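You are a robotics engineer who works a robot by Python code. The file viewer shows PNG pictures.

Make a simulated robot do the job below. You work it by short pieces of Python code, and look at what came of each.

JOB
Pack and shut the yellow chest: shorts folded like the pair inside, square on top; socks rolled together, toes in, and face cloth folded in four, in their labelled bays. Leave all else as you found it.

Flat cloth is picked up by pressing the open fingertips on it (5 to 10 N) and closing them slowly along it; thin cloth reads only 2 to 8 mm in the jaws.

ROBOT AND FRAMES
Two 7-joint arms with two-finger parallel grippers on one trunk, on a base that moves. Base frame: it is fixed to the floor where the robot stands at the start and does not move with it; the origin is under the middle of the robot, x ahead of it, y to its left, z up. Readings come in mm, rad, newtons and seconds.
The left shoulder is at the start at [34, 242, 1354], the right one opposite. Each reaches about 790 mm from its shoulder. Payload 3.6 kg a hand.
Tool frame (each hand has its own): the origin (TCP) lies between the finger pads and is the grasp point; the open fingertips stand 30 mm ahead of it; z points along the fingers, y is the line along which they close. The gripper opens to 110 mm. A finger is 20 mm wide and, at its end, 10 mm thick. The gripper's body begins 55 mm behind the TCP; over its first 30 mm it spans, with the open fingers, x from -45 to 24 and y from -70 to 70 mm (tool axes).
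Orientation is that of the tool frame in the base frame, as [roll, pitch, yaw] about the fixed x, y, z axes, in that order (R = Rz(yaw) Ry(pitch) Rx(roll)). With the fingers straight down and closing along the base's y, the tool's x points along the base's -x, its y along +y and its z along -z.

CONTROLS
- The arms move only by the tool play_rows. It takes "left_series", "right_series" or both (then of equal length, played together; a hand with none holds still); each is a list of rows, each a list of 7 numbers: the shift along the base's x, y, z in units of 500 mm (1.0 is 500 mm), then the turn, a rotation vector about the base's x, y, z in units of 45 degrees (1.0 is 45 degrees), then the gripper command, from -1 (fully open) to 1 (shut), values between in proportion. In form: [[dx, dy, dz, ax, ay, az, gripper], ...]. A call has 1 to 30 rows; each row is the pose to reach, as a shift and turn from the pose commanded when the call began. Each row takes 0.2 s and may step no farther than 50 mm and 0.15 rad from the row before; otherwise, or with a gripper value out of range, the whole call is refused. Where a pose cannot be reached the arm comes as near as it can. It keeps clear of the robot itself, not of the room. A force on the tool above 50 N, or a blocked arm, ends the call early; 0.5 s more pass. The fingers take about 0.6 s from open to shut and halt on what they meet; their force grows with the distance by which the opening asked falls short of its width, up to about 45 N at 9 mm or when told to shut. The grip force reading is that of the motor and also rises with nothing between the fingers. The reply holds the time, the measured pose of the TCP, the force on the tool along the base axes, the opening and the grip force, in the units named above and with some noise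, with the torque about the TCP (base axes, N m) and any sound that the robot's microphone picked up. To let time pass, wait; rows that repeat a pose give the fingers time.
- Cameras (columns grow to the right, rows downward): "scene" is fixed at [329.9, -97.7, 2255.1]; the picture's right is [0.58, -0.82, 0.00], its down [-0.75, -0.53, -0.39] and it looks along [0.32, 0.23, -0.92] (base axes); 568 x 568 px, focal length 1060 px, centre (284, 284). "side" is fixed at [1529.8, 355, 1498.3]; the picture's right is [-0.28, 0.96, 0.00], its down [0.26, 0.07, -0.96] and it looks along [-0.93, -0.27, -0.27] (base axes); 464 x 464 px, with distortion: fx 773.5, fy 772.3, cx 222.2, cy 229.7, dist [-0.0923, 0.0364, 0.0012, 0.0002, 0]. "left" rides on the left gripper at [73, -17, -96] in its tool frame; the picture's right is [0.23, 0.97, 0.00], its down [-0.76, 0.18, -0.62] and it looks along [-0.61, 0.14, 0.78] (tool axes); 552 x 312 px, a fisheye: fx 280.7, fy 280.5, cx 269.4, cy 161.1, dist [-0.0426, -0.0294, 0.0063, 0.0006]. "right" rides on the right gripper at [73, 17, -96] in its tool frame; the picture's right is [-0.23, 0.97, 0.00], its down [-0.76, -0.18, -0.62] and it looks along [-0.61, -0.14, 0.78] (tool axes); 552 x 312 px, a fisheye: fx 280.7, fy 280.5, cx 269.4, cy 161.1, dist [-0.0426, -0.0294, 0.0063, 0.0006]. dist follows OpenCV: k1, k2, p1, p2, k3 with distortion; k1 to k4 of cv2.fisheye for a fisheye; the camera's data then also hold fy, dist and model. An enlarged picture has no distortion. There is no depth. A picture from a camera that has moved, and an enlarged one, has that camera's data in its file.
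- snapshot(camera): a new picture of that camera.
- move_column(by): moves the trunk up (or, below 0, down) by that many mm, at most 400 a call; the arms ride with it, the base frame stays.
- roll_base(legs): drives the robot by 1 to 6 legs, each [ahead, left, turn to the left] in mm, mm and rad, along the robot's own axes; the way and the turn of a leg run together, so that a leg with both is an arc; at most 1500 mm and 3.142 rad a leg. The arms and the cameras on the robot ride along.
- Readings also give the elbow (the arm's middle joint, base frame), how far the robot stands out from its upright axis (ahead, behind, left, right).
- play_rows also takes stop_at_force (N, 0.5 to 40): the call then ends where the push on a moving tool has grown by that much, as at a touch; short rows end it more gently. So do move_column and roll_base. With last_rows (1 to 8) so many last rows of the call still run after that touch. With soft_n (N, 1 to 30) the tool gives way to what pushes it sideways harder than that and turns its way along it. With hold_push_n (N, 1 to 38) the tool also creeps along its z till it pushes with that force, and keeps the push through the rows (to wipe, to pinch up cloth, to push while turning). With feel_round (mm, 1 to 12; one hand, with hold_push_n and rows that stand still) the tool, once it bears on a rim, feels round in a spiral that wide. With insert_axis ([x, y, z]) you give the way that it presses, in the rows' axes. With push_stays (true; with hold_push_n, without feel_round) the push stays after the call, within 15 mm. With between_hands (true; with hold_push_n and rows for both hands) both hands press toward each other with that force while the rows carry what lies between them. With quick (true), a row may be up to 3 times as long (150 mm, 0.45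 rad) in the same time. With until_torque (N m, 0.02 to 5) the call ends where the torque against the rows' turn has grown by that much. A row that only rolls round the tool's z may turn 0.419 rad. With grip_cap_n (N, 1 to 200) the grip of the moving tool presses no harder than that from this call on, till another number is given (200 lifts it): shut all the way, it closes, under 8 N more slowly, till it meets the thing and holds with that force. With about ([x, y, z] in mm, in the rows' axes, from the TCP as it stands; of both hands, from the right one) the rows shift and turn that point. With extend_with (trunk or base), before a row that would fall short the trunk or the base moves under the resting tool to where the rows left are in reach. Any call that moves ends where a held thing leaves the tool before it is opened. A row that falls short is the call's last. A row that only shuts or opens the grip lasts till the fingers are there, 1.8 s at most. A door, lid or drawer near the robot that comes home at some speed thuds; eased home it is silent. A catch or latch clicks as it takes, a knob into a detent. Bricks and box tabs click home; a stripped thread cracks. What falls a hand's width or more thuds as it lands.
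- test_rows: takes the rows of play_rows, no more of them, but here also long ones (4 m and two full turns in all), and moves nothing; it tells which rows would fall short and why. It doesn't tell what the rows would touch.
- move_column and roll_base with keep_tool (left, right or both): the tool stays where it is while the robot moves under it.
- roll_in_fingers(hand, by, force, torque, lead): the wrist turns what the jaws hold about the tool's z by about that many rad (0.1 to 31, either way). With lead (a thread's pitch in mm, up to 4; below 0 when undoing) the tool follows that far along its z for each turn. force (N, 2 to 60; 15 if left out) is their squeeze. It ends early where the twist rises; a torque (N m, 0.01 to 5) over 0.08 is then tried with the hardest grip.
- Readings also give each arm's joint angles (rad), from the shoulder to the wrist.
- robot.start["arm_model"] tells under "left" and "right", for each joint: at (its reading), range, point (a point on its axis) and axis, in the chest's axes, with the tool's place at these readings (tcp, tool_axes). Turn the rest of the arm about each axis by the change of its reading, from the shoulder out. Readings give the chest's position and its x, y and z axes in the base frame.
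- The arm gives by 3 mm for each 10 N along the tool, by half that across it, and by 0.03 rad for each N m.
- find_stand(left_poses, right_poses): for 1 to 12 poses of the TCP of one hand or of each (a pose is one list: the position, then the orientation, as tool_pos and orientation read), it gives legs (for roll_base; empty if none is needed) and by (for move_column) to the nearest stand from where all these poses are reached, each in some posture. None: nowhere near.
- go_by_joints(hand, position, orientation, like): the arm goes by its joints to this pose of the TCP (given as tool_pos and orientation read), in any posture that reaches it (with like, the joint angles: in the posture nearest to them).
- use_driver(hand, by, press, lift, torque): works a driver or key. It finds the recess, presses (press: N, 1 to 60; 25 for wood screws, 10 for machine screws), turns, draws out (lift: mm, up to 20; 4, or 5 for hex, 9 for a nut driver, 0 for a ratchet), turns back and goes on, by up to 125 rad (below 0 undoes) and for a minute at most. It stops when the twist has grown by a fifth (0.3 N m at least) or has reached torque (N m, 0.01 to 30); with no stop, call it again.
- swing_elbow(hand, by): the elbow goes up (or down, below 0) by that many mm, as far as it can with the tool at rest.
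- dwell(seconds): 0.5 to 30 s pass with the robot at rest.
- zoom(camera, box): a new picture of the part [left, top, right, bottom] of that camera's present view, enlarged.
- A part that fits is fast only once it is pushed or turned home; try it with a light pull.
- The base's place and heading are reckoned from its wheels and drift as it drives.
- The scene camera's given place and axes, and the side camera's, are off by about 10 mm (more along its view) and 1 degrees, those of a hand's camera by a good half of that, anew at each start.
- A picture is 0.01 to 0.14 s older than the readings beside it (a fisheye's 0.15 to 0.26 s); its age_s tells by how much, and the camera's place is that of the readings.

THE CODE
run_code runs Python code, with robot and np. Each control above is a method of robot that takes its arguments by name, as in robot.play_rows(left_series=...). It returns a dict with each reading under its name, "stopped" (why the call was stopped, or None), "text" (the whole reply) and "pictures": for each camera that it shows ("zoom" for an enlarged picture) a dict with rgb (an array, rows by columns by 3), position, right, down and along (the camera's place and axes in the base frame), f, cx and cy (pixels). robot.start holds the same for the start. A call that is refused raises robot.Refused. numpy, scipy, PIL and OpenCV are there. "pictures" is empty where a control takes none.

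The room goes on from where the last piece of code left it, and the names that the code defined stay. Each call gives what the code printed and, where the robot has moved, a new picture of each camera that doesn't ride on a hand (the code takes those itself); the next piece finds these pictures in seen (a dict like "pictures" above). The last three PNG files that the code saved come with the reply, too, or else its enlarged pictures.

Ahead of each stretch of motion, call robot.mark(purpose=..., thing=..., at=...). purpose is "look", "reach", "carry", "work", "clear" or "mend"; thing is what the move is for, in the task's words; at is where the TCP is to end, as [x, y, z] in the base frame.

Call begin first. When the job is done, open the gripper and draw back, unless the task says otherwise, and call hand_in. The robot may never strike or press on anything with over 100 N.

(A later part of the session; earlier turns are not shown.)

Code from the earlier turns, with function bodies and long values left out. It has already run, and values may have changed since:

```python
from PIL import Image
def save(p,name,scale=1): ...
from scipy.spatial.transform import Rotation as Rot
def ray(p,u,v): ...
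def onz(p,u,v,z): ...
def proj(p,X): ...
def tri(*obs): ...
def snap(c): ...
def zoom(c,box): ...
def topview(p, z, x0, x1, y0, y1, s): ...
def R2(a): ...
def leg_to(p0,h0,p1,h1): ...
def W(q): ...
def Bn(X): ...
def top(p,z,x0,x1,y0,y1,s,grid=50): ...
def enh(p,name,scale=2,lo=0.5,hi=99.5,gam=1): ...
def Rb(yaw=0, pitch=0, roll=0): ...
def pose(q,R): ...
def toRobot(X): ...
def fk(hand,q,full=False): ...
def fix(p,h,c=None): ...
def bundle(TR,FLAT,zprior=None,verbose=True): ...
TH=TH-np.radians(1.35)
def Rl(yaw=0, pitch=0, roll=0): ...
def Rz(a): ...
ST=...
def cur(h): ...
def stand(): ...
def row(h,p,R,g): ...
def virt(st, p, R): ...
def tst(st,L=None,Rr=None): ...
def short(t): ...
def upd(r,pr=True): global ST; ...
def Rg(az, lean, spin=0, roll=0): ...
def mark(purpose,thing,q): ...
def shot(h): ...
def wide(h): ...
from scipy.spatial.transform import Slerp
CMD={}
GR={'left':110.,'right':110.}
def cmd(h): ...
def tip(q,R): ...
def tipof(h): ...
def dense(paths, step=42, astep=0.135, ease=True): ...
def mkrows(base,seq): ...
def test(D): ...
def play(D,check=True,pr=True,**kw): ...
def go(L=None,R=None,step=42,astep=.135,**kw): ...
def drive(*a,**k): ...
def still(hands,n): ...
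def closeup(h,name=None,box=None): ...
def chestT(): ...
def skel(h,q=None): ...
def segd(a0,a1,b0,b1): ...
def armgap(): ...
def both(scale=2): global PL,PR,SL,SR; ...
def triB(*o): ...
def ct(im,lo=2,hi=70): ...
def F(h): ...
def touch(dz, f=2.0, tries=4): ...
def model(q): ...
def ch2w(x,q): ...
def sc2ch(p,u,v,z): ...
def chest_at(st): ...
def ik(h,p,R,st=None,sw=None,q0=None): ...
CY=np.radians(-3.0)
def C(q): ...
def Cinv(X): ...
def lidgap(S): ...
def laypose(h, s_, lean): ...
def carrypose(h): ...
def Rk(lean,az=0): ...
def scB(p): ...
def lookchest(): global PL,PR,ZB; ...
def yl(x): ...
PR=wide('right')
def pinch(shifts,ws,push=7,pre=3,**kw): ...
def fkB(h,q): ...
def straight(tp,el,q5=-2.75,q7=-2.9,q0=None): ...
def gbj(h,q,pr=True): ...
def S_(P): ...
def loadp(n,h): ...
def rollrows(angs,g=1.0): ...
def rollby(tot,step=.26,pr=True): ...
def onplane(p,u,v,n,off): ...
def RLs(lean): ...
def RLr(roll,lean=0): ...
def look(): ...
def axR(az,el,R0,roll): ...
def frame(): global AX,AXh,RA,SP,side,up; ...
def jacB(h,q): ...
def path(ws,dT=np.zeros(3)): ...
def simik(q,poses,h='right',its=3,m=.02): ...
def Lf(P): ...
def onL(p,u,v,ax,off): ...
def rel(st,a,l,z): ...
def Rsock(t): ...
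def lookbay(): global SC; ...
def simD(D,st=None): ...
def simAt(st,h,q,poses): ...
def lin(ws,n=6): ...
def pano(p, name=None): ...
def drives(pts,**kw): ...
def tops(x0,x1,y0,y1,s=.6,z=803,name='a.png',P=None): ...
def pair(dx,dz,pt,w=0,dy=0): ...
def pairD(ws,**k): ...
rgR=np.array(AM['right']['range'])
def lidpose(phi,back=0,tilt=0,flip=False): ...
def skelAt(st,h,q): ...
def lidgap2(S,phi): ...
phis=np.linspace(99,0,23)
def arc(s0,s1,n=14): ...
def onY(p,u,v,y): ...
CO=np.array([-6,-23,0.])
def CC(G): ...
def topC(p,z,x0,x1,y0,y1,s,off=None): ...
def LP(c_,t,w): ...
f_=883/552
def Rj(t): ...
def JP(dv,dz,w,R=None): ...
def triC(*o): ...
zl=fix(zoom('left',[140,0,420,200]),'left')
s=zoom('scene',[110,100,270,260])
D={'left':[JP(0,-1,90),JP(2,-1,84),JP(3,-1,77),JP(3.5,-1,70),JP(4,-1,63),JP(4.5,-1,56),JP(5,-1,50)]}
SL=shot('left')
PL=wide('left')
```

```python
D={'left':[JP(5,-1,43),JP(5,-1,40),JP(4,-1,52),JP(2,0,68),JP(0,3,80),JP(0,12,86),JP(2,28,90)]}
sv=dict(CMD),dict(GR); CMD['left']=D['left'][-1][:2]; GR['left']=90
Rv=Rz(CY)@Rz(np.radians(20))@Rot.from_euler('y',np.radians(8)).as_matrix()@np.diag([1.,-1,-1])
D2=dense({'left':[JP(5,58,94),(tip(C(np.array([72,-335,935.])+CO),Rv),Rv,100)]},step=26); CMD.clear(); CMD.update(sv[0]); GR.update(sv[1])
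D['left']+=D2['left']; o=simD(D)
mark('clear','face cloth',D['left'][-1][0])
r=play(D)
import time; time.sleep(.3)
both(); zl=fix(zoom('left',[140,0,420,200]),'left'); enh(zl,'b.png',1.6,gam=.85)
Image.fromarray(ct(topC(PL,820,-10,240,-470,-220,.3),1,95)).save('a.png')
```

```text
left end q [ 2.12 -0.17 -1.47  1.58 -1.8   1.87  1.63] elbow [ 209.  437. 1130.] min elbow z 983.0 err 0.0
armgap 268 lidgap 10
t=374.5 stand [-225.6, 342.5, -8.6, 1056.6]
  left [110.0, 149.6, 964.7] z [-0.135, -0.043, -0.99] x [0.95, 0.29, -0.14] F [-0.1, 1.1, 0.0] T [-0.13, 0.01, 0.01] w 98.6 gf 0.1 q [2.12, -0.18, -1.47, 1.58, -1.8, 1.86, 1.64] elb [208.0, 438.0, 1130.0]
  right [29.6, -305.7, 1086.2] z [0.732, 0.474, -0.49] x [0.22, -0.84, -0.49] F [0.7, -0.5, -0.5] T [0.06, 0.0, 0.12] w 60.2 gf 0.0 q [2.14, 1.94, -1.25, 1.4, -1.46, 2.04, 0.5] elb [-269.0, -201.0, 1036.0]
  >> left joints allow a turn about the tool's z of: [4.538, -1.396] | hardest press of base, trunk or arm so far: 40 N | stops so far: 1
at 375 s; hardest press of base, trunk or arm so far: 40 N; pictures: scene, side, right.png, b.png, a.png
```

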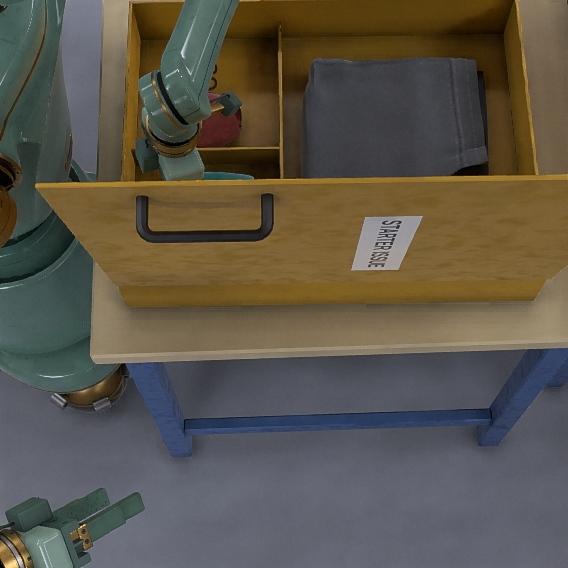

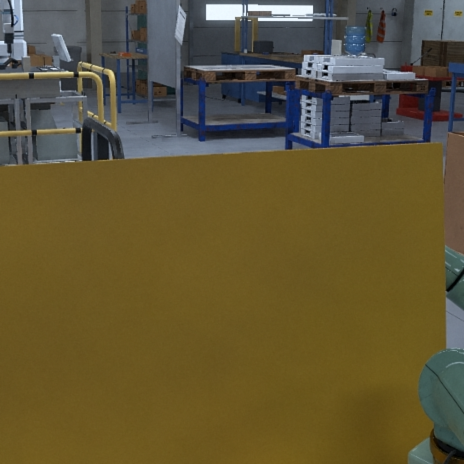

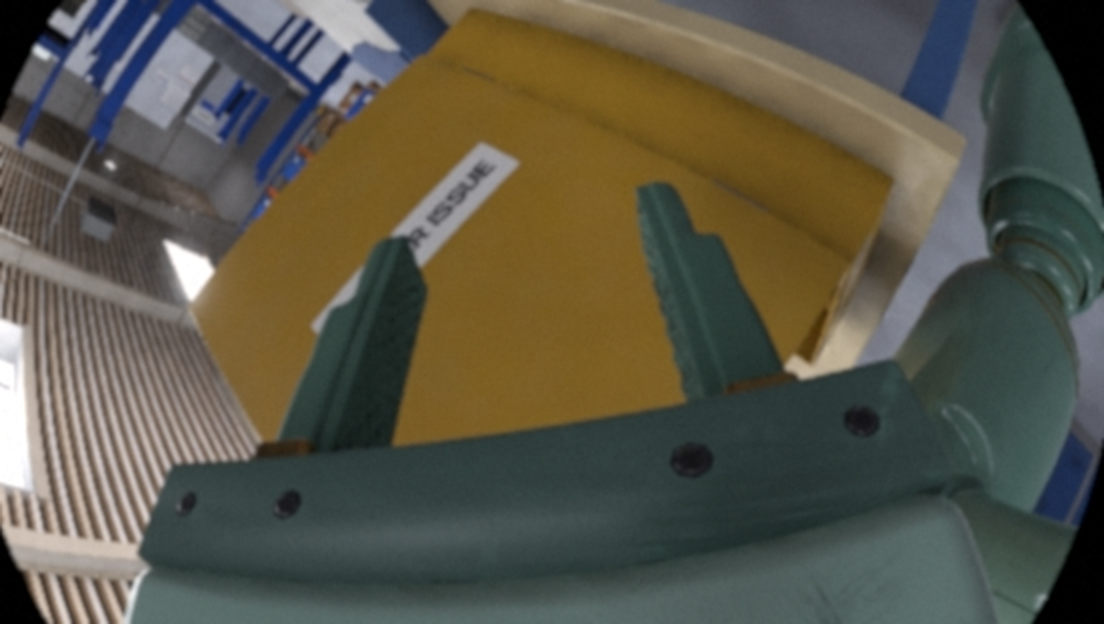

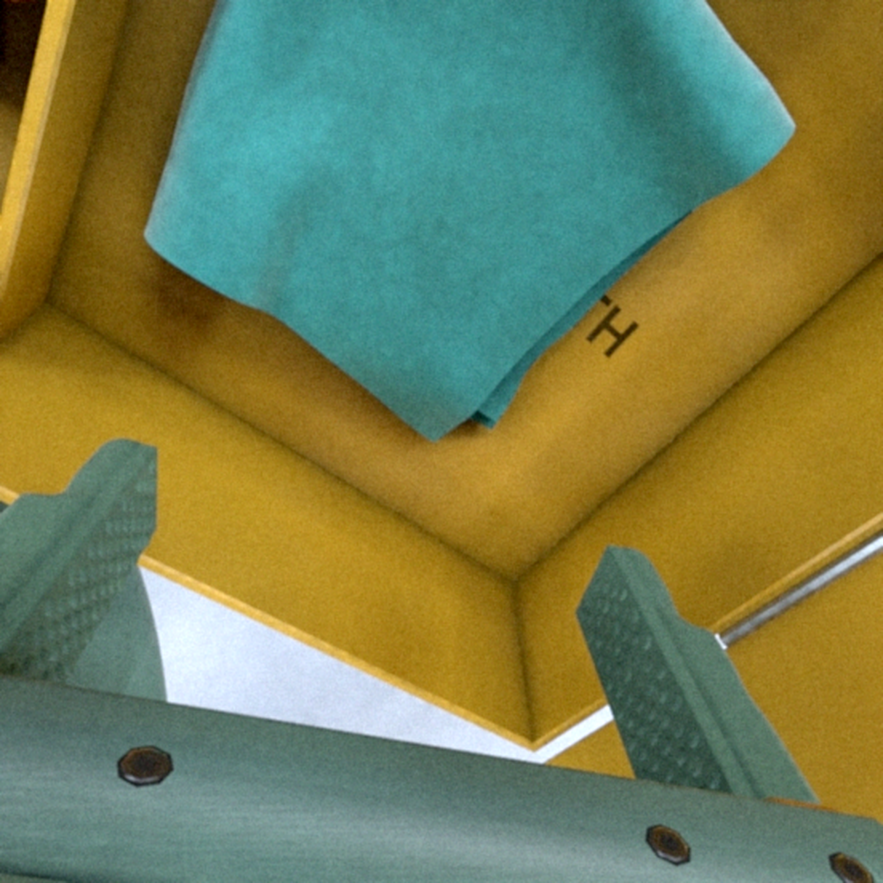

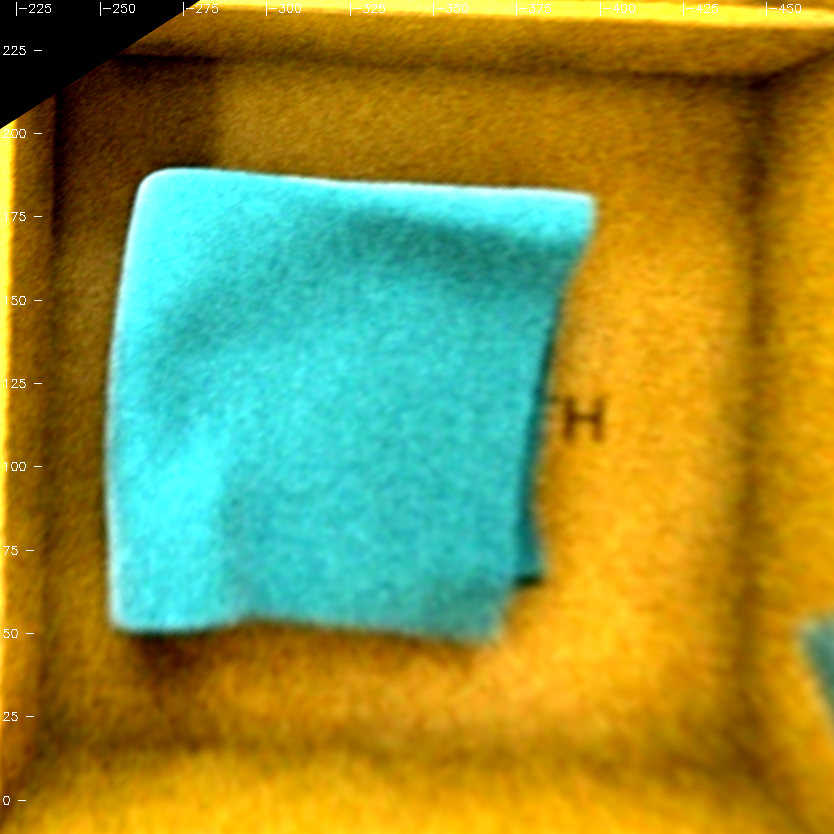

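```python
def LD(phi,back=0,tilt=0,off=None):
    p,R=lidpose(phi,back,tilt); return p+Rz(CY)@(CO if off is None else off),R
pr_,Rr_=cmd('right'); pl,Rl_=cmd('left')
RLpk=Rl(-150,5); PLpk=np.array([150,760,1040.])
for t0,t1 in ((-15,15),(0,0),(8,8),(-8,8)):
    pg,Rg_=LD(99,115,t0); sl=Slerp([0,1],Rot.from_matrix([Rr_,Rg_])); sl2=Slerp([0,1],Rot.from_matrix([Rl_,RLpk]))
    D=dense({'right':[((pr_+pg)/2+[0,-25,0],sl(.5).as_matrix(),55),(pg,Rg_,50)],'left':[(np.array([140,400,1040.]),sl2(.45).as_matrix(),100),(PLpk,RLpk,100)]},step=42)
    o=simD(D); q=o['right'][0][-1]
    P=lin([(pg,Rg_),LD(99,0,t0)],4)+[LD(f,0,t1+(t0-t1)*f/99) for f in phis]
    qs,E,er=simik(q,P); m=np.minimum(qs-rgR[:,0],rgR[:,1]-qs).min(0)
    g=[lidgap2(skel('right',a)-Rz(CY)@CO,f) for a,f in zip(qs[4:],phis)]
    a,b=skel('left',o['left'][0][-1]),skel('right',qs[-1])
    print((t0,t1),'margins',m.round(2),'err',er.max().round(1),'lid',round(min(g)),'left lid',round(min(lidgap2(a-Rz(CY)@CO,f) for f in phis)),'gap',round(min(segd(a[i],a[i+1],b[j],b[j+1]) for i in range(3) for j in range(3))),E[-1].round())
```

```text
right end q [ 2.54  1.16 -1.25  0.65 -1.68  2.84 -0.7 ] elbow [ -72. -205. 1152.] min elbow z 1039.0 err 151.6
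left end q [ 1.84  1.83 -0.88  2.16 -2.42  2.77 -0.12] elbow [ -81.  874. 1071.] min elbow z 1067.0 err 38.5
armgap 275 lidgap 83
(-15, 15) margins [0.02 0.12 0.35 0.59 1.83 0.02 2.22] err 42.4 lid 85 left lid 89 gap 311 [  64.  164. 1275.]
right end q [ 2.21  1.07 -1.22  0.6  -1.24  2.82 -0.58] elbow [ -21. -198. 1120.] min elbow z 1038.0 err 0.0
left end q [ 1.84  1.83 -0.88  2.16 -2.42  2.77 -0.12] elbow [ -81.  874. 1071.] min elbow z 1067.0 err 38.5
armgap 275 lidgap 76
(0, 0) margins [0.44 0.13 0.71 0.82 1.51 0.45 2.01] err 0.1 lid 80 left lid 89 gap 301 [ 122.  155. 1207.]
right end q [ 2.13  1.21 -1.34  0.85 -0.67  2.4  -0.33] elbow [ -54. -215. 1093.] min elbow z 1037.0 err 0.0
left end q [ 1.84  1.83 -0.88  2.16 -2.42  2.77 -0.12] elbow [ -81.  874. 1071.] min elbow z 1067.0 err 38.5
armgap 275 lidgap 83
(8, 8) margins [0.32 0.17 0.58 0.77 1.8  0.68 1.99] err 0.0 lid 88 left lid 89 gap 307 [ 105.  145. 1237.]
right end q [ 2.54  1.15 -1.96  0.54 -0.94  2.84 -0.74] elbow [ -58. -206. 1138.] min elbow z 1039.0 err 87.7
left end q [ 1.84  1.83 -0.88  2.16 -2.42  2.77 -0.12] elbow [ -81.  874. 1071.] min elbow z 1067.0 err 38.5
armgap 275 lidgap 81
(-8, 8) margins [0.02 0.04 0.37 0.62 1.83 0.02 2.25] err 0.5 lid 87 left lid 89 gap 306 [  57.  187. 1272.]
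at 375 s; hardest press of base, trunk or arm so far: 40 N; pictures: none, as the robot has not moved
```

```python
RLpk=Rl(-165,8); PLpk=np.array([265,710,1020.])
pg,Rg_=LD(99,105,8); sl=Slerp([0,1],Rot.from_matrix([Rr_,Rg_])); sl2=Slerp([0,1],Rot.from_matrix([Rl_,RLpk]))
D=dense({'right':[((pr_+pg)/2+[0,-15,0],sl(.5).as_matrix(),55),(pg,Rg_,50)],'left':[(np.array([185,400,1020.]),sl2(.45).as_matrix(),100),(PLpk,RLpk,100)]},step=42)
o=simD(D); a=skel('left',o['left'][0][-1]); print(a.round(),round(min(lidgap2(a-Rz(CY)@CO,f) for f in phis)),len(D['left']))
assert o['left'][2].max()<3 and o['right'][2].max()<3
mark('reach','lid of the yellow chest',pg)
r=play(D); time.sleep(.3); both()
```

```text
right end q [ 2.17  1.23 -1.41  0.92 -0.59  2.32 -0.3 ] elbow [ -61. -216. 1095.] min elbow z 1036.0 err 0.0
left end q [ 2.62  1.48 -1.84  2.   -2.3   2.4   0.03] elbow [  24.  860. 1085.] min elbow z 1085.0 err 0.0
armgap 278 lidgap 83
[[ -68.  562. 1051.]
 [  24.  860. 1085.]
 [ 239.  710. 1208.]
 [ 265.  710. 1020.]] 89 15
t=378.0 stand [-225.5, 342.5, -8.6, 1057.2]
  left [264.7, 710.1, 1020.3] z [0.136, -0.004, -0.991] x [0.96, 0.26, 0.13] F [0.3, 0.3, 0.2] T [-0.01, 0.06, -0.01] w 98.6 gf 0.1 q [2.54, 1.48, -1.75, 2.0, -2.31, 2.42, 0.02] elb [24.0, 860.0, 1083.0]
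  right [167.5, -187.3, 1263.0] z [0.051, 0.954, 0.295] x [1.0, -0.05, -0.0] F [0.7, -0.6, -0.4] T [0.01, -0.05, 0.12] w 51.0 gf 0.1 q [2.15, 1.24, -1.38, 0.92, -0.59, 2.31, -0.29] elb [-62.0, -216.0, 1094.0]
  >> left joints allow a turn about the tool's z of: [2.967, -2.967] | right joints allow a turn about the tool's z of: [3.665, -2.967] | hardest press of base, trunk or arm so far: 40 N | stops so far: 1
at 378 s; hardest press of base, trunk or arm so far: 40 N; pictures: scene, side, w.png, left.png, right.png
```

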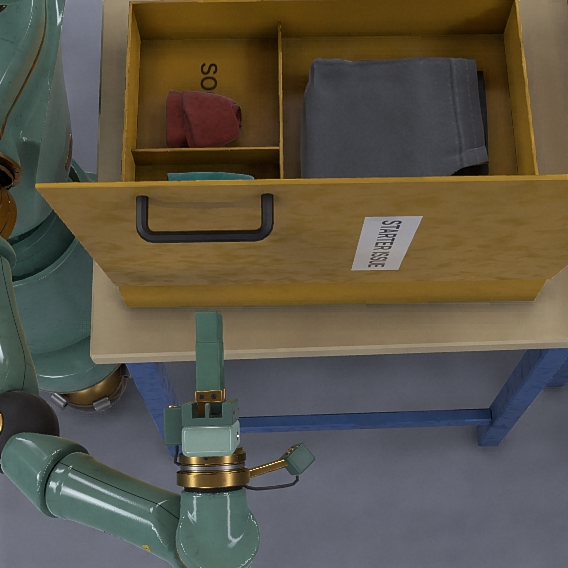

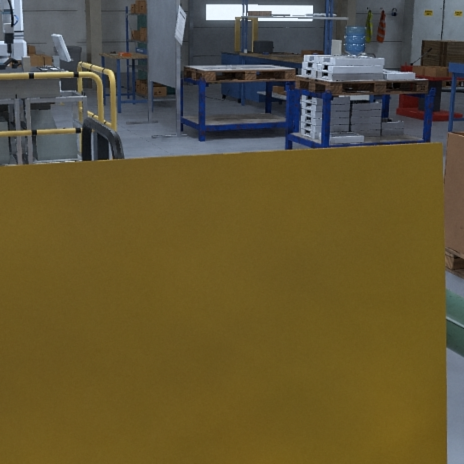

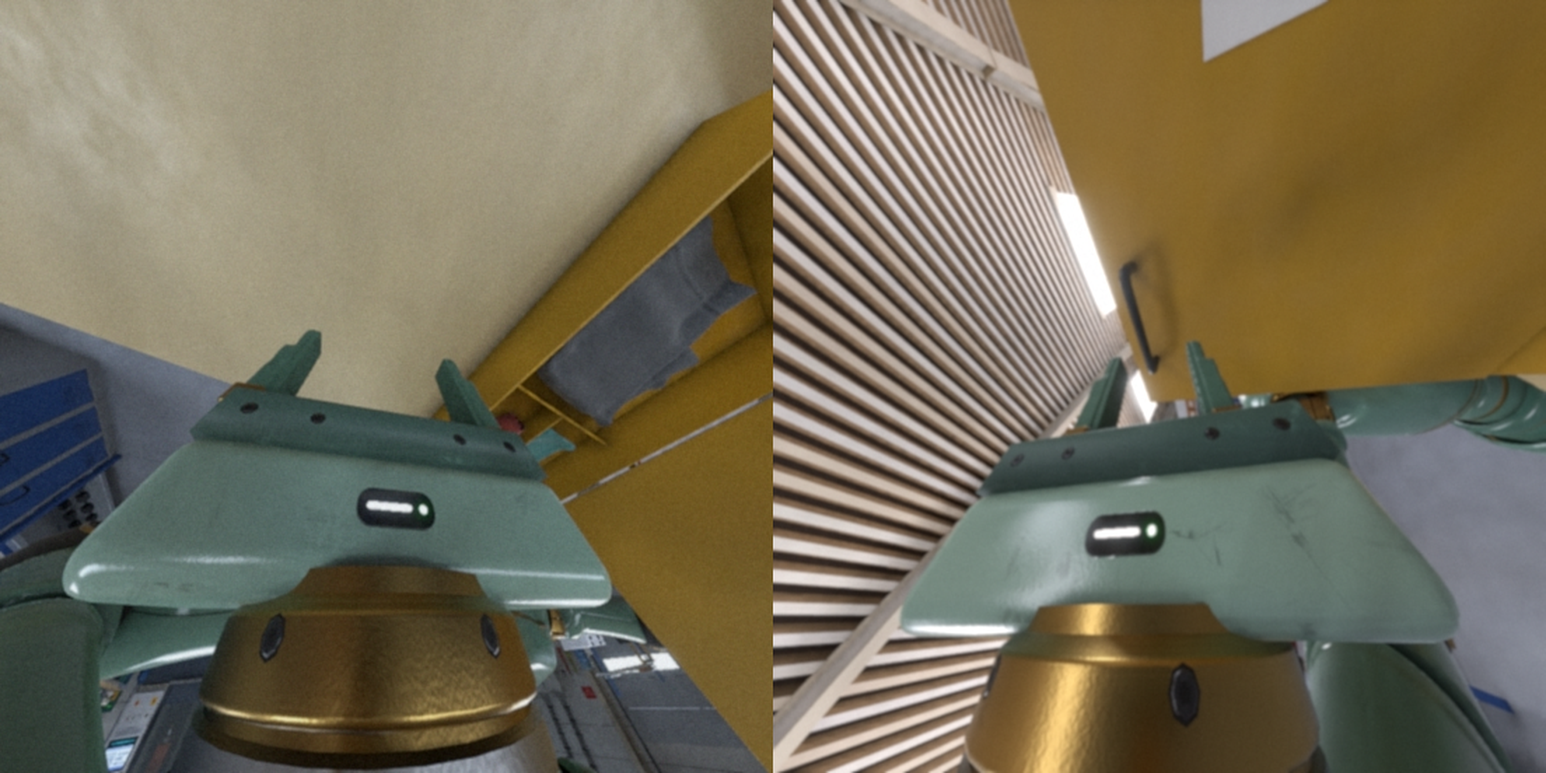

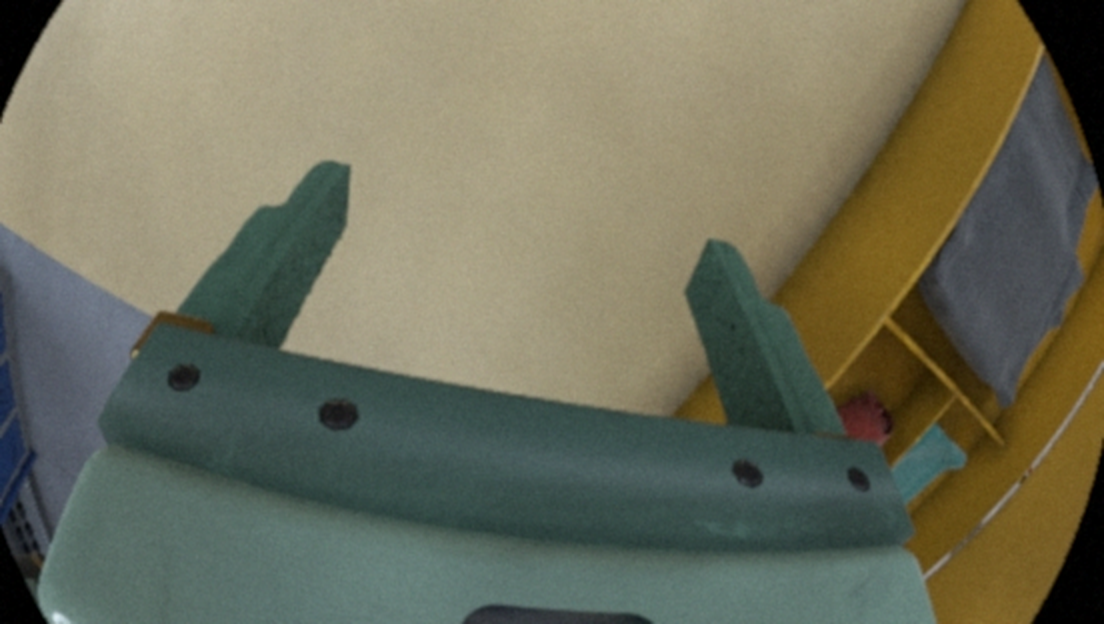

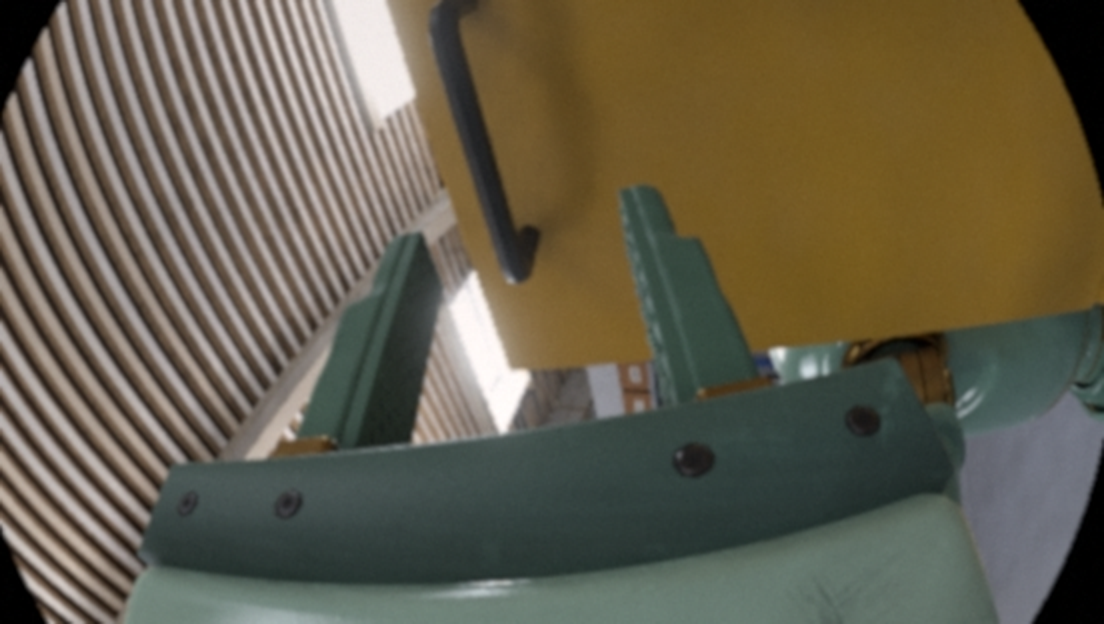

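```python
def scN(p,off):
    q=scB(p); q['position']=np.array(q['position'])+Rz(TH+CY)@off; return q
zs=zoom('scene',[20,160,300,440]); ZS=scN(zs,CO); save(ZS,'a.png',2)
zr=fix(zoom('right',[170,0,370,200]),'right'); enh(zr,'b.png',2,gam=.7)
pr_,Rr_=cur('right'); TR=tipof('right')
for a in ([10,-25.5,0],[-10,-25.5,0],[10,-35.5,0],[-10,-35.5,0]): print(proj(ZS,W(TR+Rr_@a))*2)
print(ZS['rgb'].shape,zr['rgb'].shape)
Image.fromarray(ct(PR['rgb'],1,90)).resize((1104,1104),Image.LANCZOS).save('c.png')
```

```text
[777.66212983 642.58714415]
[693.20017322 643.76845926]
[774.65065584 641.50417083]
[689.35233254 642.69722124]
(568, 568, 3) (552, 552, 3)
at 378 s; hardest press of base, trunk or arm so far: 40 N; pictures: a.png, b.png, c.png
```

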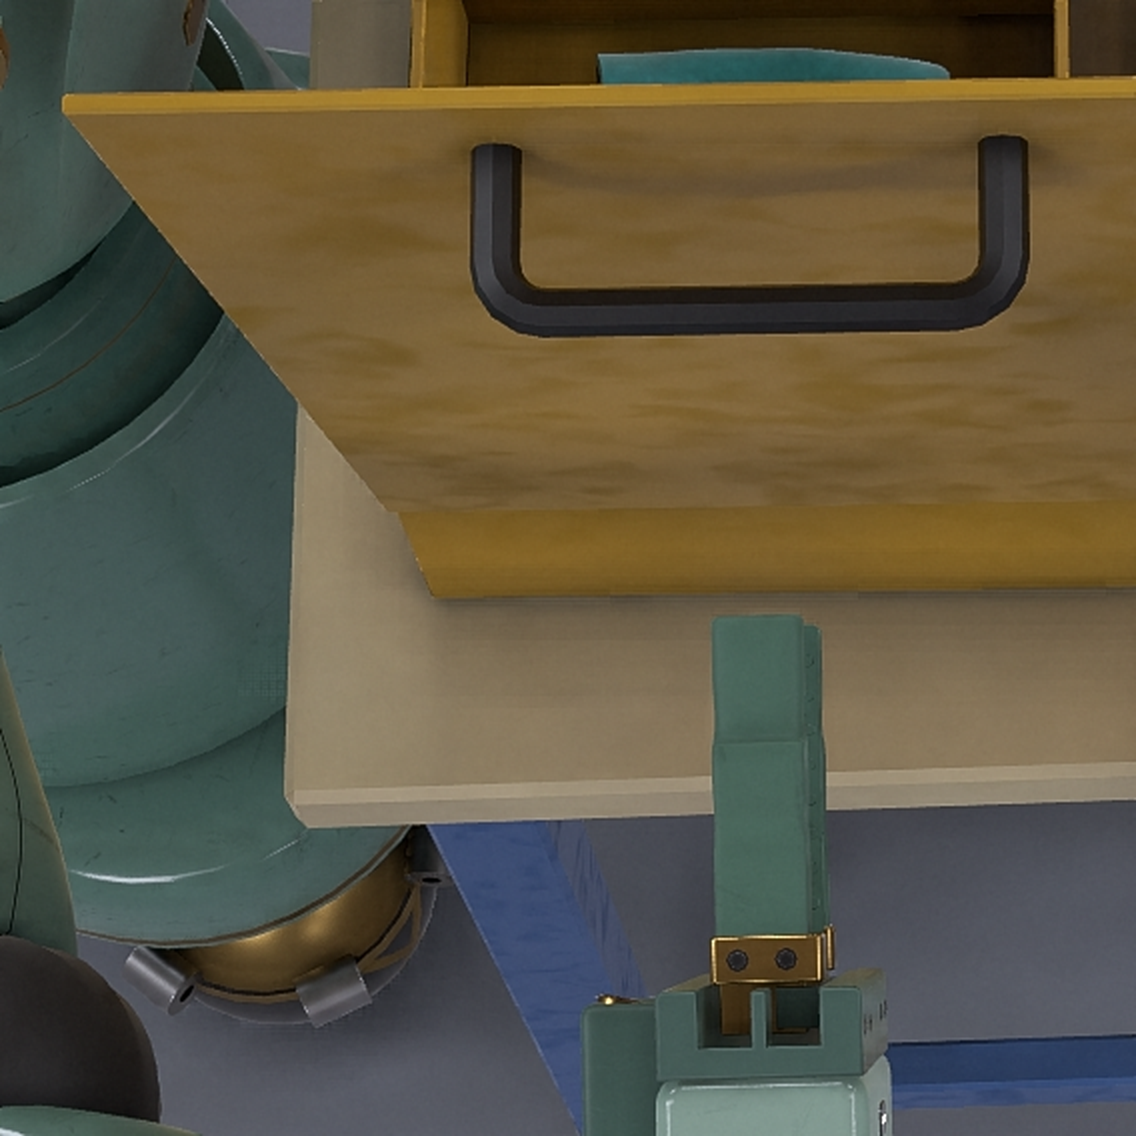

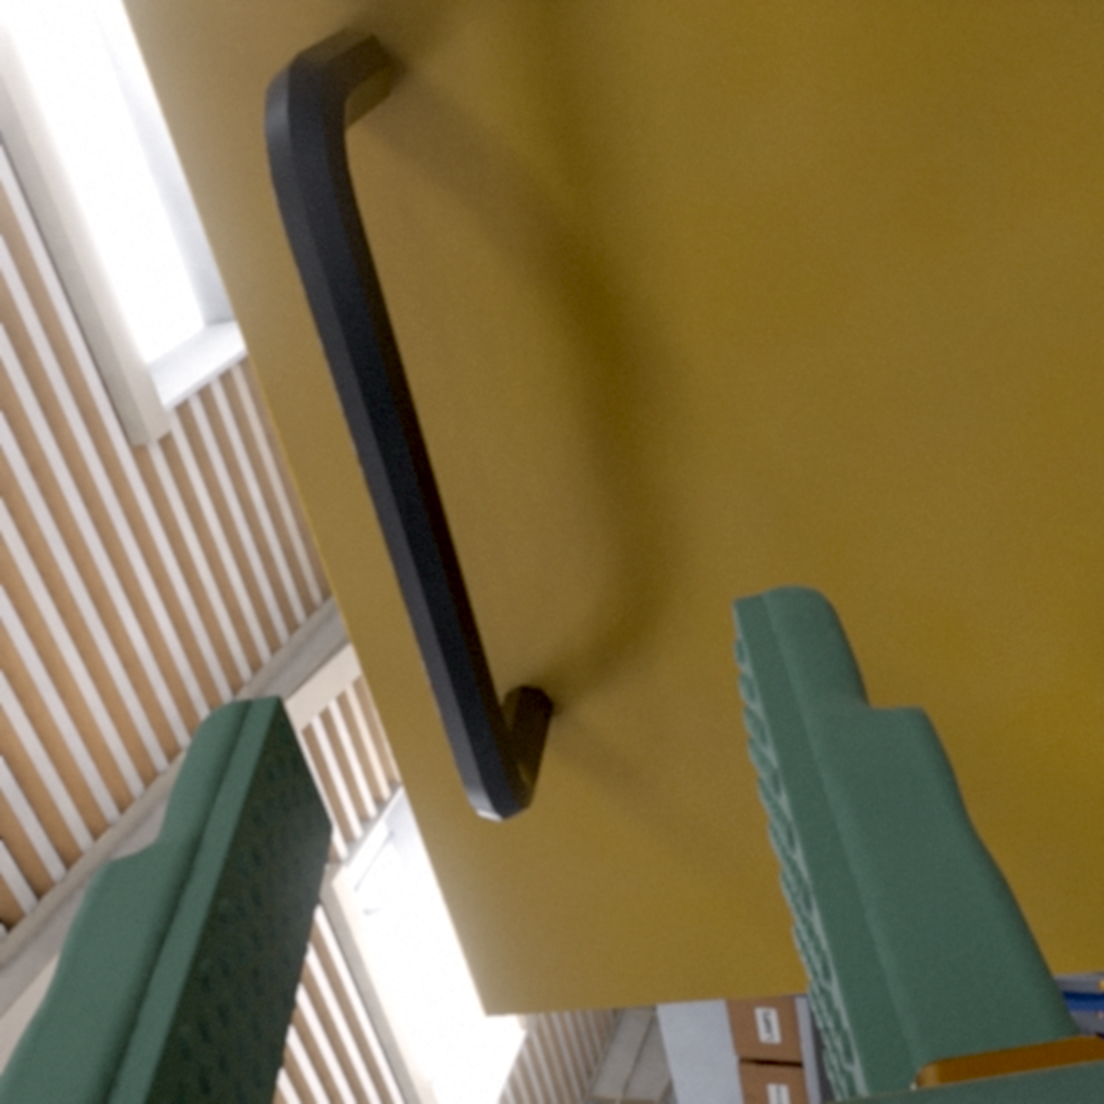

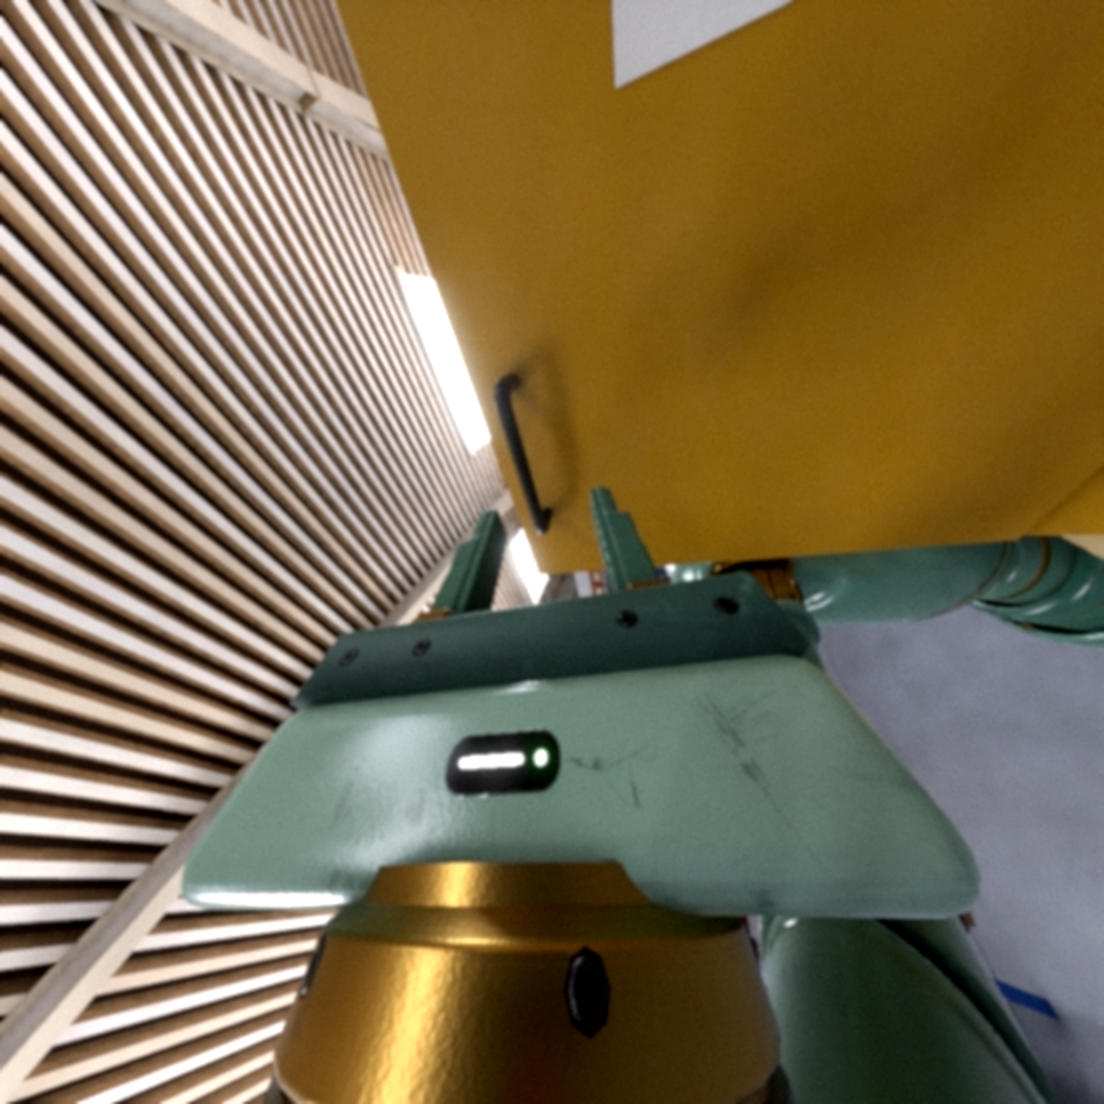

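```python
COR=CO+[-5.3,-5.7,0]; ZS=scN(zs,COR)
print([proj(ZS,W(TR+Rr_@a))*2 for a in ([10,-35.5,0],[-10,-35.5,0])])
def triR(*o):
    X,e=tri(*o); return (Cinv(Bn(X))-COR).round(1),e
Q={}
for nm,a,b in (('near base',(497,152),(532,703)),('far base',(1004,145),(378,60)),('near bar',(497,312),(492,800)),('far bar',(1004,305),(305,100)),('top corner',(65,113),(486,1014))):
    Q[nm]=triR((ZS,a[0]/2,a[1]/2),(zr,b[0]/2,b[1]/2)); print(nm,Q[nm])
print('hinge corner',triR((ZS,193,256),(PR,515,267.5)))
S_sc=scN(snap('scene'),COR)
print('label',triR((S_sc,367,217),(PR,308,44)))
for nm,(u,v),z_ in (('wall bottom',(435,598),801),('hinge corner',(386,512),900),('wall top',(399,513),895)): print(nm,(Cinv(Bn(onz(ZS,u/2,v/2,z_)))-COR).round(1))
print(Cinv(pr_)-COR)
z3=fix(zoom('right',[470,110,550,190]),'right'); enh(z3,'a.png',1.5,gam=.7)
z4=fix(zoom('left',[440,180,552,300]),'left'); enh(z4,'b.png',1.5,gam=.7)
```

```text
[array([797.46526976, 618.15536195]), array([712.33369103, 619.34684777])]
near base (array([  93.7, -527.3, 1317.6]), [0.5, 0.5])
far base (array([ 214.9, -526.6, 1314.9]), [1.0, 1.0])
near bar (array([  95.2, -566.8, 1313.4]), [1.5, 1.5])
far bar (array([ 214.8, -566.3, 1309.4]), [0.6, 0.6])
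top corner (array([  -2. , -531.6, 1353.2]), [1.2, 1.2])
hinge corner (array([  -0.4, -458.7,  893.4]), [3.6, 3.6])
label (array([ 316.5, -513.6, 1233.9]), [3.3, 3.3])
wall bottom [   0.3 -460.1  801. ]
hinge corner [  -1.7 -463.8  900. ]
wall top [   1.9 -462.3  895. ]
[ 156.13834777 -661.94111092 1263.        ]
at 378 s; hardest press of base, trunk or arm so far: 40 N; pictures: a.png, b.png
```

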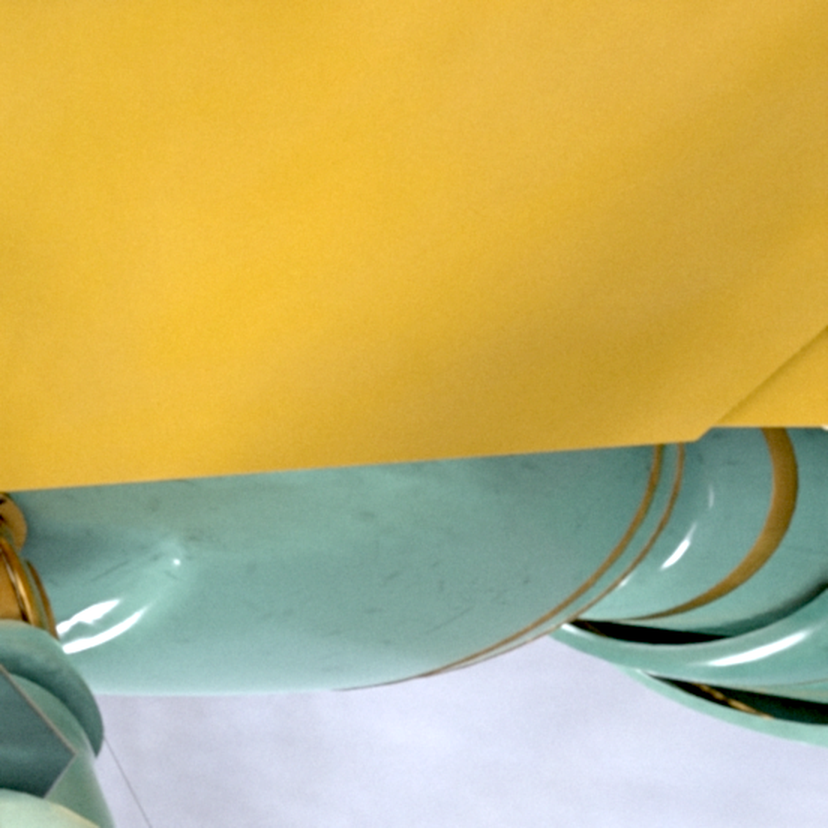

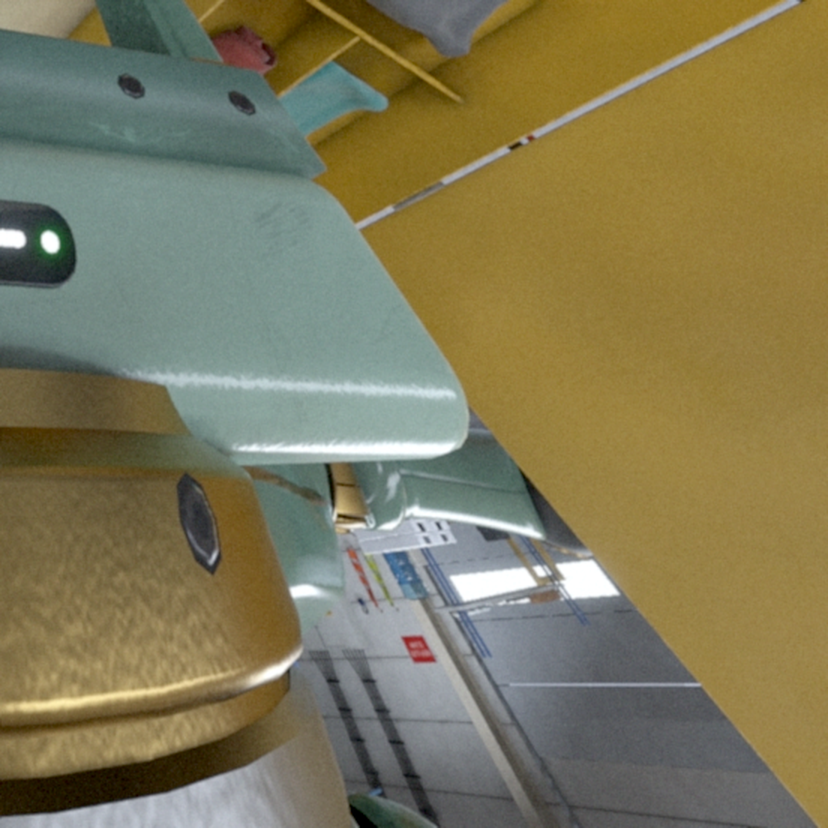

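```python
HX,HY,HZ,HR,HN=155,-461,899,423.7,42.6; PH0=98.6
LR=lambda phi,back=0: LD(phi,back,8,COR)
print(Cinv(LR(PH0)[0])-COR)
D=dense({'right':[(*LR(PH0,52),46),(*LR(PH0,4),40)]},step=20); o=simD(D)
mark('reach','lid of the yellow chest',LR(PH0,4)[0])
r=play(D); F0=F('right').copy(); time.sleep(.3)
SR=shot('right'); save(SR,'right.png',2); save(zoom('scene',[100,150,320,370]),'a.png',1.5)
```

```text
[ 155.         -566.47914685 1311.56587302]
right end q [ 2.24  1.27 -1.37  1.3  -0.31  1.78  0.02] elbow [ -76. -218. 1101.] min elbow z 1096.0 err 0.0
armgap 483 lidgap 24
t=379.8 stand [-225.5, 342.5, -8.6, 1057.2]
  left [265.0, 709.8, 1020.3] z [0.137, -0.001, -0.991] x [0.96, 0.26, 0.13] F [0.4, 0.2, 0.2] T [-0.01, 0.06, -0.01] w 98.6 gf 0.0 q [2.54, 1.48, -1.75, 2.0, -2.31, 2.42, 0.03] elb [25.0, 860.0, 1083.0]
  right [171.1, -94.9, 1310.7] z [0.048, 0.957, 0.288] x [1.0, -0.05, -0.0] F [0.7, -0.6, -0.2] T [0.01, -0.04, 0.12] w 40.2 gf 0.0 q [2.21, 1.27, -1.32, 1.3, -0.32, 1.77, 0.03] elb [-75.0, -218.0, 1099.0]
  >> right joints allow a turn about the tool's z of: [3.142, -3.491] | hardest press of base, trunk or arm so far: 40 N | stops so far: 1
at 380 s; hardest press of base, trunk or arm so far: 40 N; pictures: scene, side, right.png, a.png
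```

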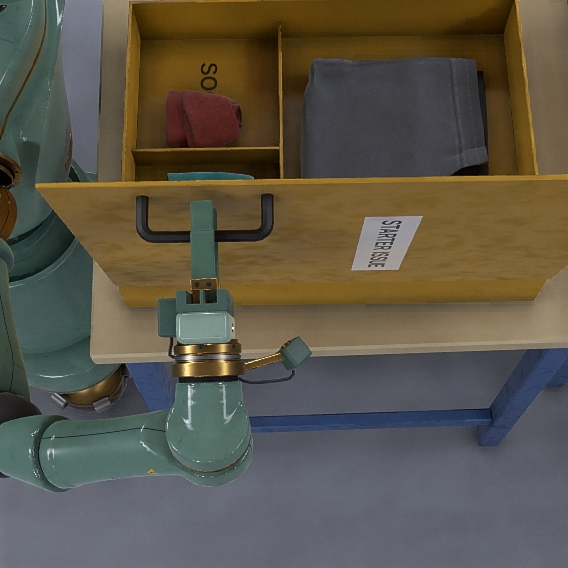

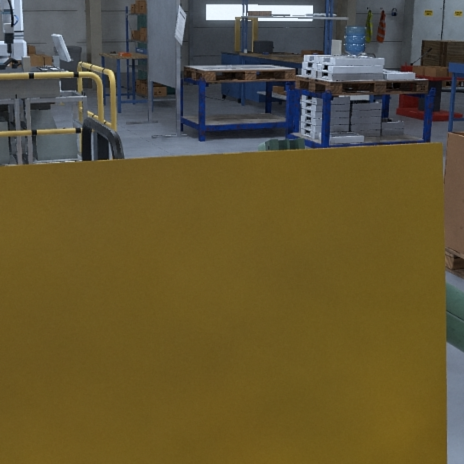

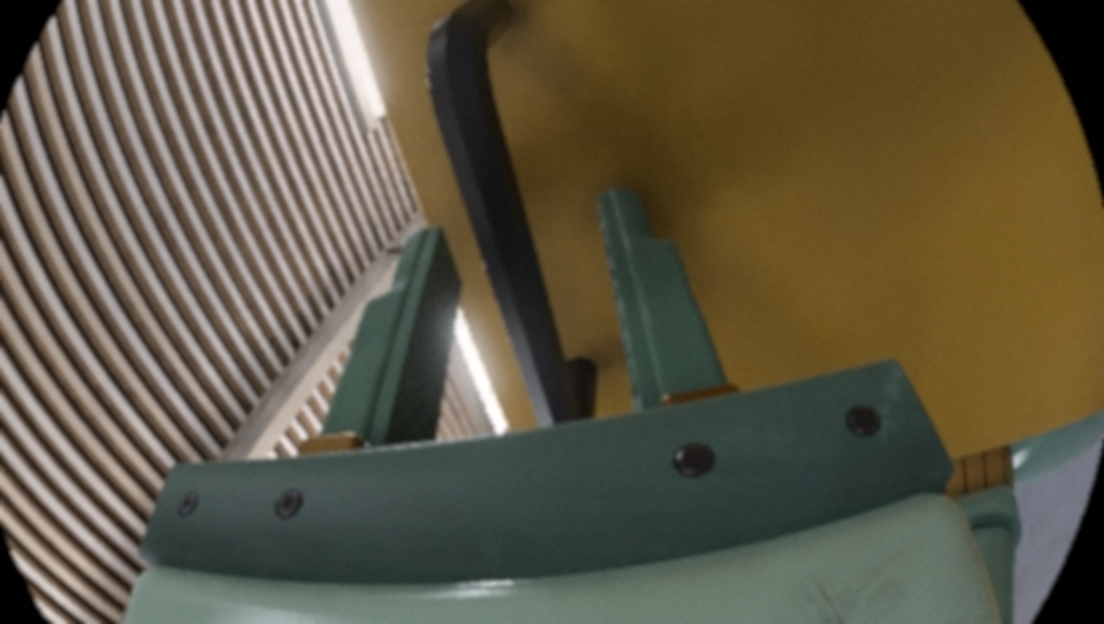

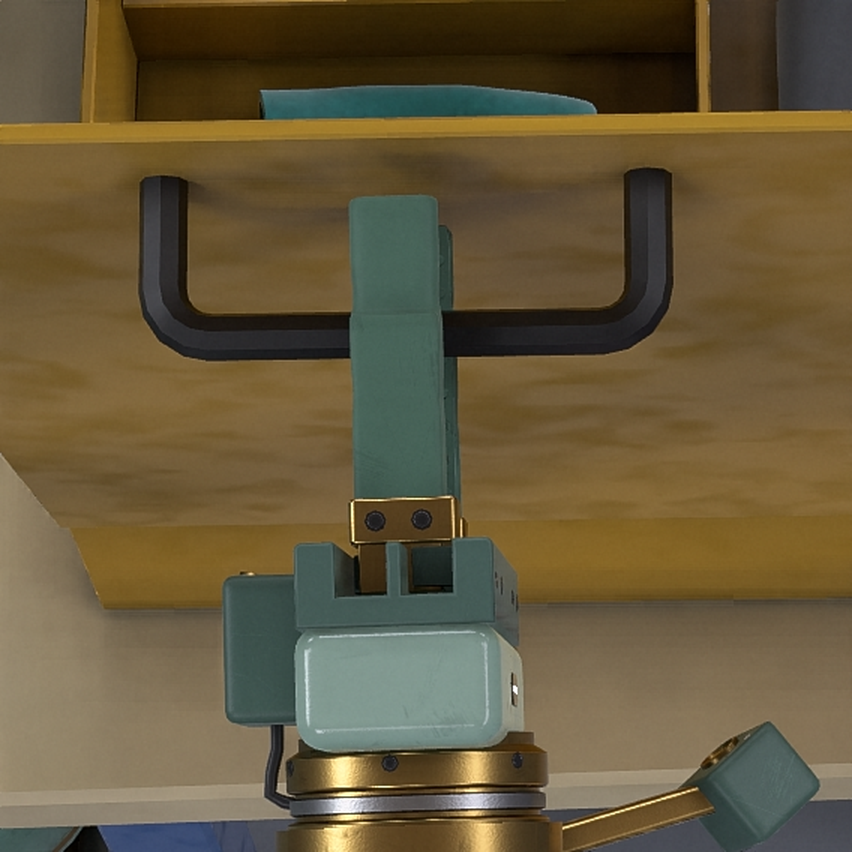

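```python
pr_,Rr_=cur('right')
ys=[]
for u,v in ((490,185),(522,290),(545,370)):
    o_,d_=ray(SR,u/2,v/2); o_=(Bn(o_)-pr_)@Rr_; d_=(Rz(-TH)@d_)@Rr_; X=o_+d_*(3-o_[2])/d_[2]; print(X.round(1)); ys.append(X[1])
dy=float(np.mean(ys)); print(dy)
DR=-dy*0.99   # tool +y points toward the hinge
def er_(phi): f=np.radians(phi); return Rz(CY)@np.array([0,np.cos(f),np.sin(f)])
def nn_(phi): f=np.radians(phi); return Rz(CY)@np.array([0,-np.sin(f),np.cos(f)])
print(Rr_[:,1]@er_(PH0))
HR+=DR
p1,R1_=LR(PH0,4)
mark('work','lid of the yellow chest',LR(0,4)[0])
r=play({'right':[(p1,R1_,24),(p1,R1_,0)]},check=False,grip_cap_n=200)
def lidF(phi):
    f=F('right')-F0; print('phi',phi,'radial %.1f normal %.1f along x %.1f'%(f@er_(phi),f@nn_(phi),f@(Rz(CY)@[1,0,0])),'pos err r %.1f'%((cur('right')[0]-LR(phi,4)[0])@er_(phi))); return f@er_(phi)
fr=lidF(PH0)
```

```text
[29.8 -0.3  3. ]
[ 3.7 -0.2  3. ]
[-21.2  -0.4   3. ]
-0.3134416402641911
-0.9899718987521111
t=380.7 stand [-225.5, 342.5, -8.6, 1057.2]
  left [265.0, 710.0, 1020.2] z [0.138, -0.002, -0.99] x [0.96, 0.26, 0.13] F [0.2, 0.3, 0.2] T [-0.02, 0.04, -0.01] w 98.6 gf 0.1 q [2.54, 1.48, -1.75, 2.0, -2.31, 2.42, 0.03] elb [25.0, 860.0, 1083.0]
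  right [171.6, -95.0, 1311.0] z [0.048, 0.957, 0.288] x [1.0, -0.05, -0.0] F [1.4, -1.0, 1.2] T [0.02, -0.06, 0.16] w 11.6 gf 45.6 q [2.21, 1.27, -1.32, 1.3, -0.32, 1.77, 0.03] elb [-74.0, -219.0, 1099.0]
  >> right joints allow a turn about the tool's z of: [3.142, -3.491] | hardest press of base, trunk or arm so far: 40 N | stops so far: 1
phi 98.6 radial 1.4 normal 0.1 along x 0.7 pos err r 0.2
at 381 s; hardest press of base, trunk or arm so far: 40 N; pictures: scene, side
```

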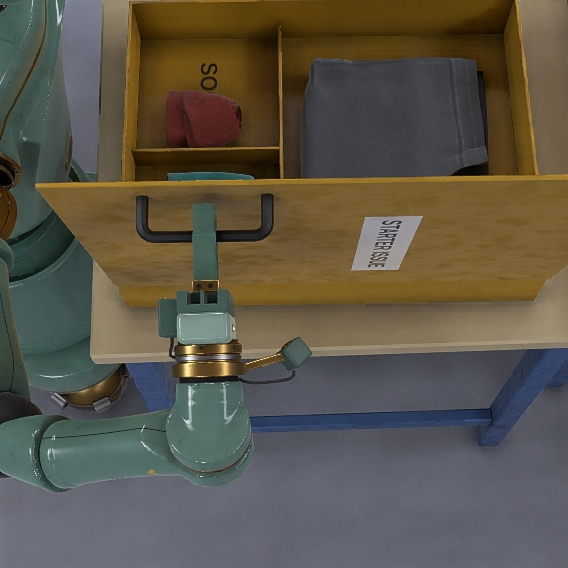

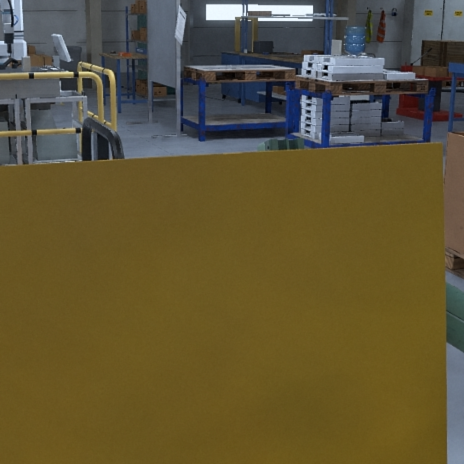

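```python
CORR=np.zeros(3)
def swing(a,b,step=3.0,dcorr=np.zeros(3),**kw):
    global CORR
    n=int(np.ceil(abs(a-b)/step))+1; wt=np.ones(n); wt[0]=wt[-1]=.5; t=np.cumsum(wt)/wt.sum()
    rows=[]
    for s in t:
        p,R=LR(a+(b-a)*s,4); rows.append((p+CORR+dcorr*min(1,s*2),R,0))
    CORR=CORR+dcorr
    D={'right':rows}; qs,E,er=simik(ST['right_joint angles'],[x[:2] for x in rows]); assert er.max()<3
    r=play(D,check=False,**kw); lidF(b); return r
r=swing(PH0,76)
```

```text
t=382.9 stand [-225.5, 342.5, -8.6, 1056.6]
  left [265.6, 710.8, 1019.4] z [0.136, -0.003, -0.991] x [0.96, 0.26, 0.13] F [0.3, 0.8, 0.4] T [-0.09, 0.06, -0.03] w 98.6 gf 0.0 q [2.54, 1.48, -1.75, 2.0, -2.31, 2.42, 0.02] elb [25.0, 860.0, 1083.0]
  right [182.4, 71.3, 1324.3] z [0.06, 0.993, -0.101] x [1.0, -0.06, -0.0] F [8.0, -0.0, 13.4] T [-0.01, 0.28, 0.05] w 11.6 gf 44.9 q [2.48, 1.06, -1.43, 1.54, -0.51, 1.46, 0.36] elb [-37.0, -192.0, 1156.0]
  >> right joints allow a turn about the tool's z of: [2.967, -3.665] | hardest press of base, trunk or arm so far: 40 N | stops so far: 1
phi 76 radial 13.4 normal 2.3 along x 7.3 pos err r 3.3
at 383 s; hardest press of base, trunk or arm so far: 40 N; pictures: scene, side
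```

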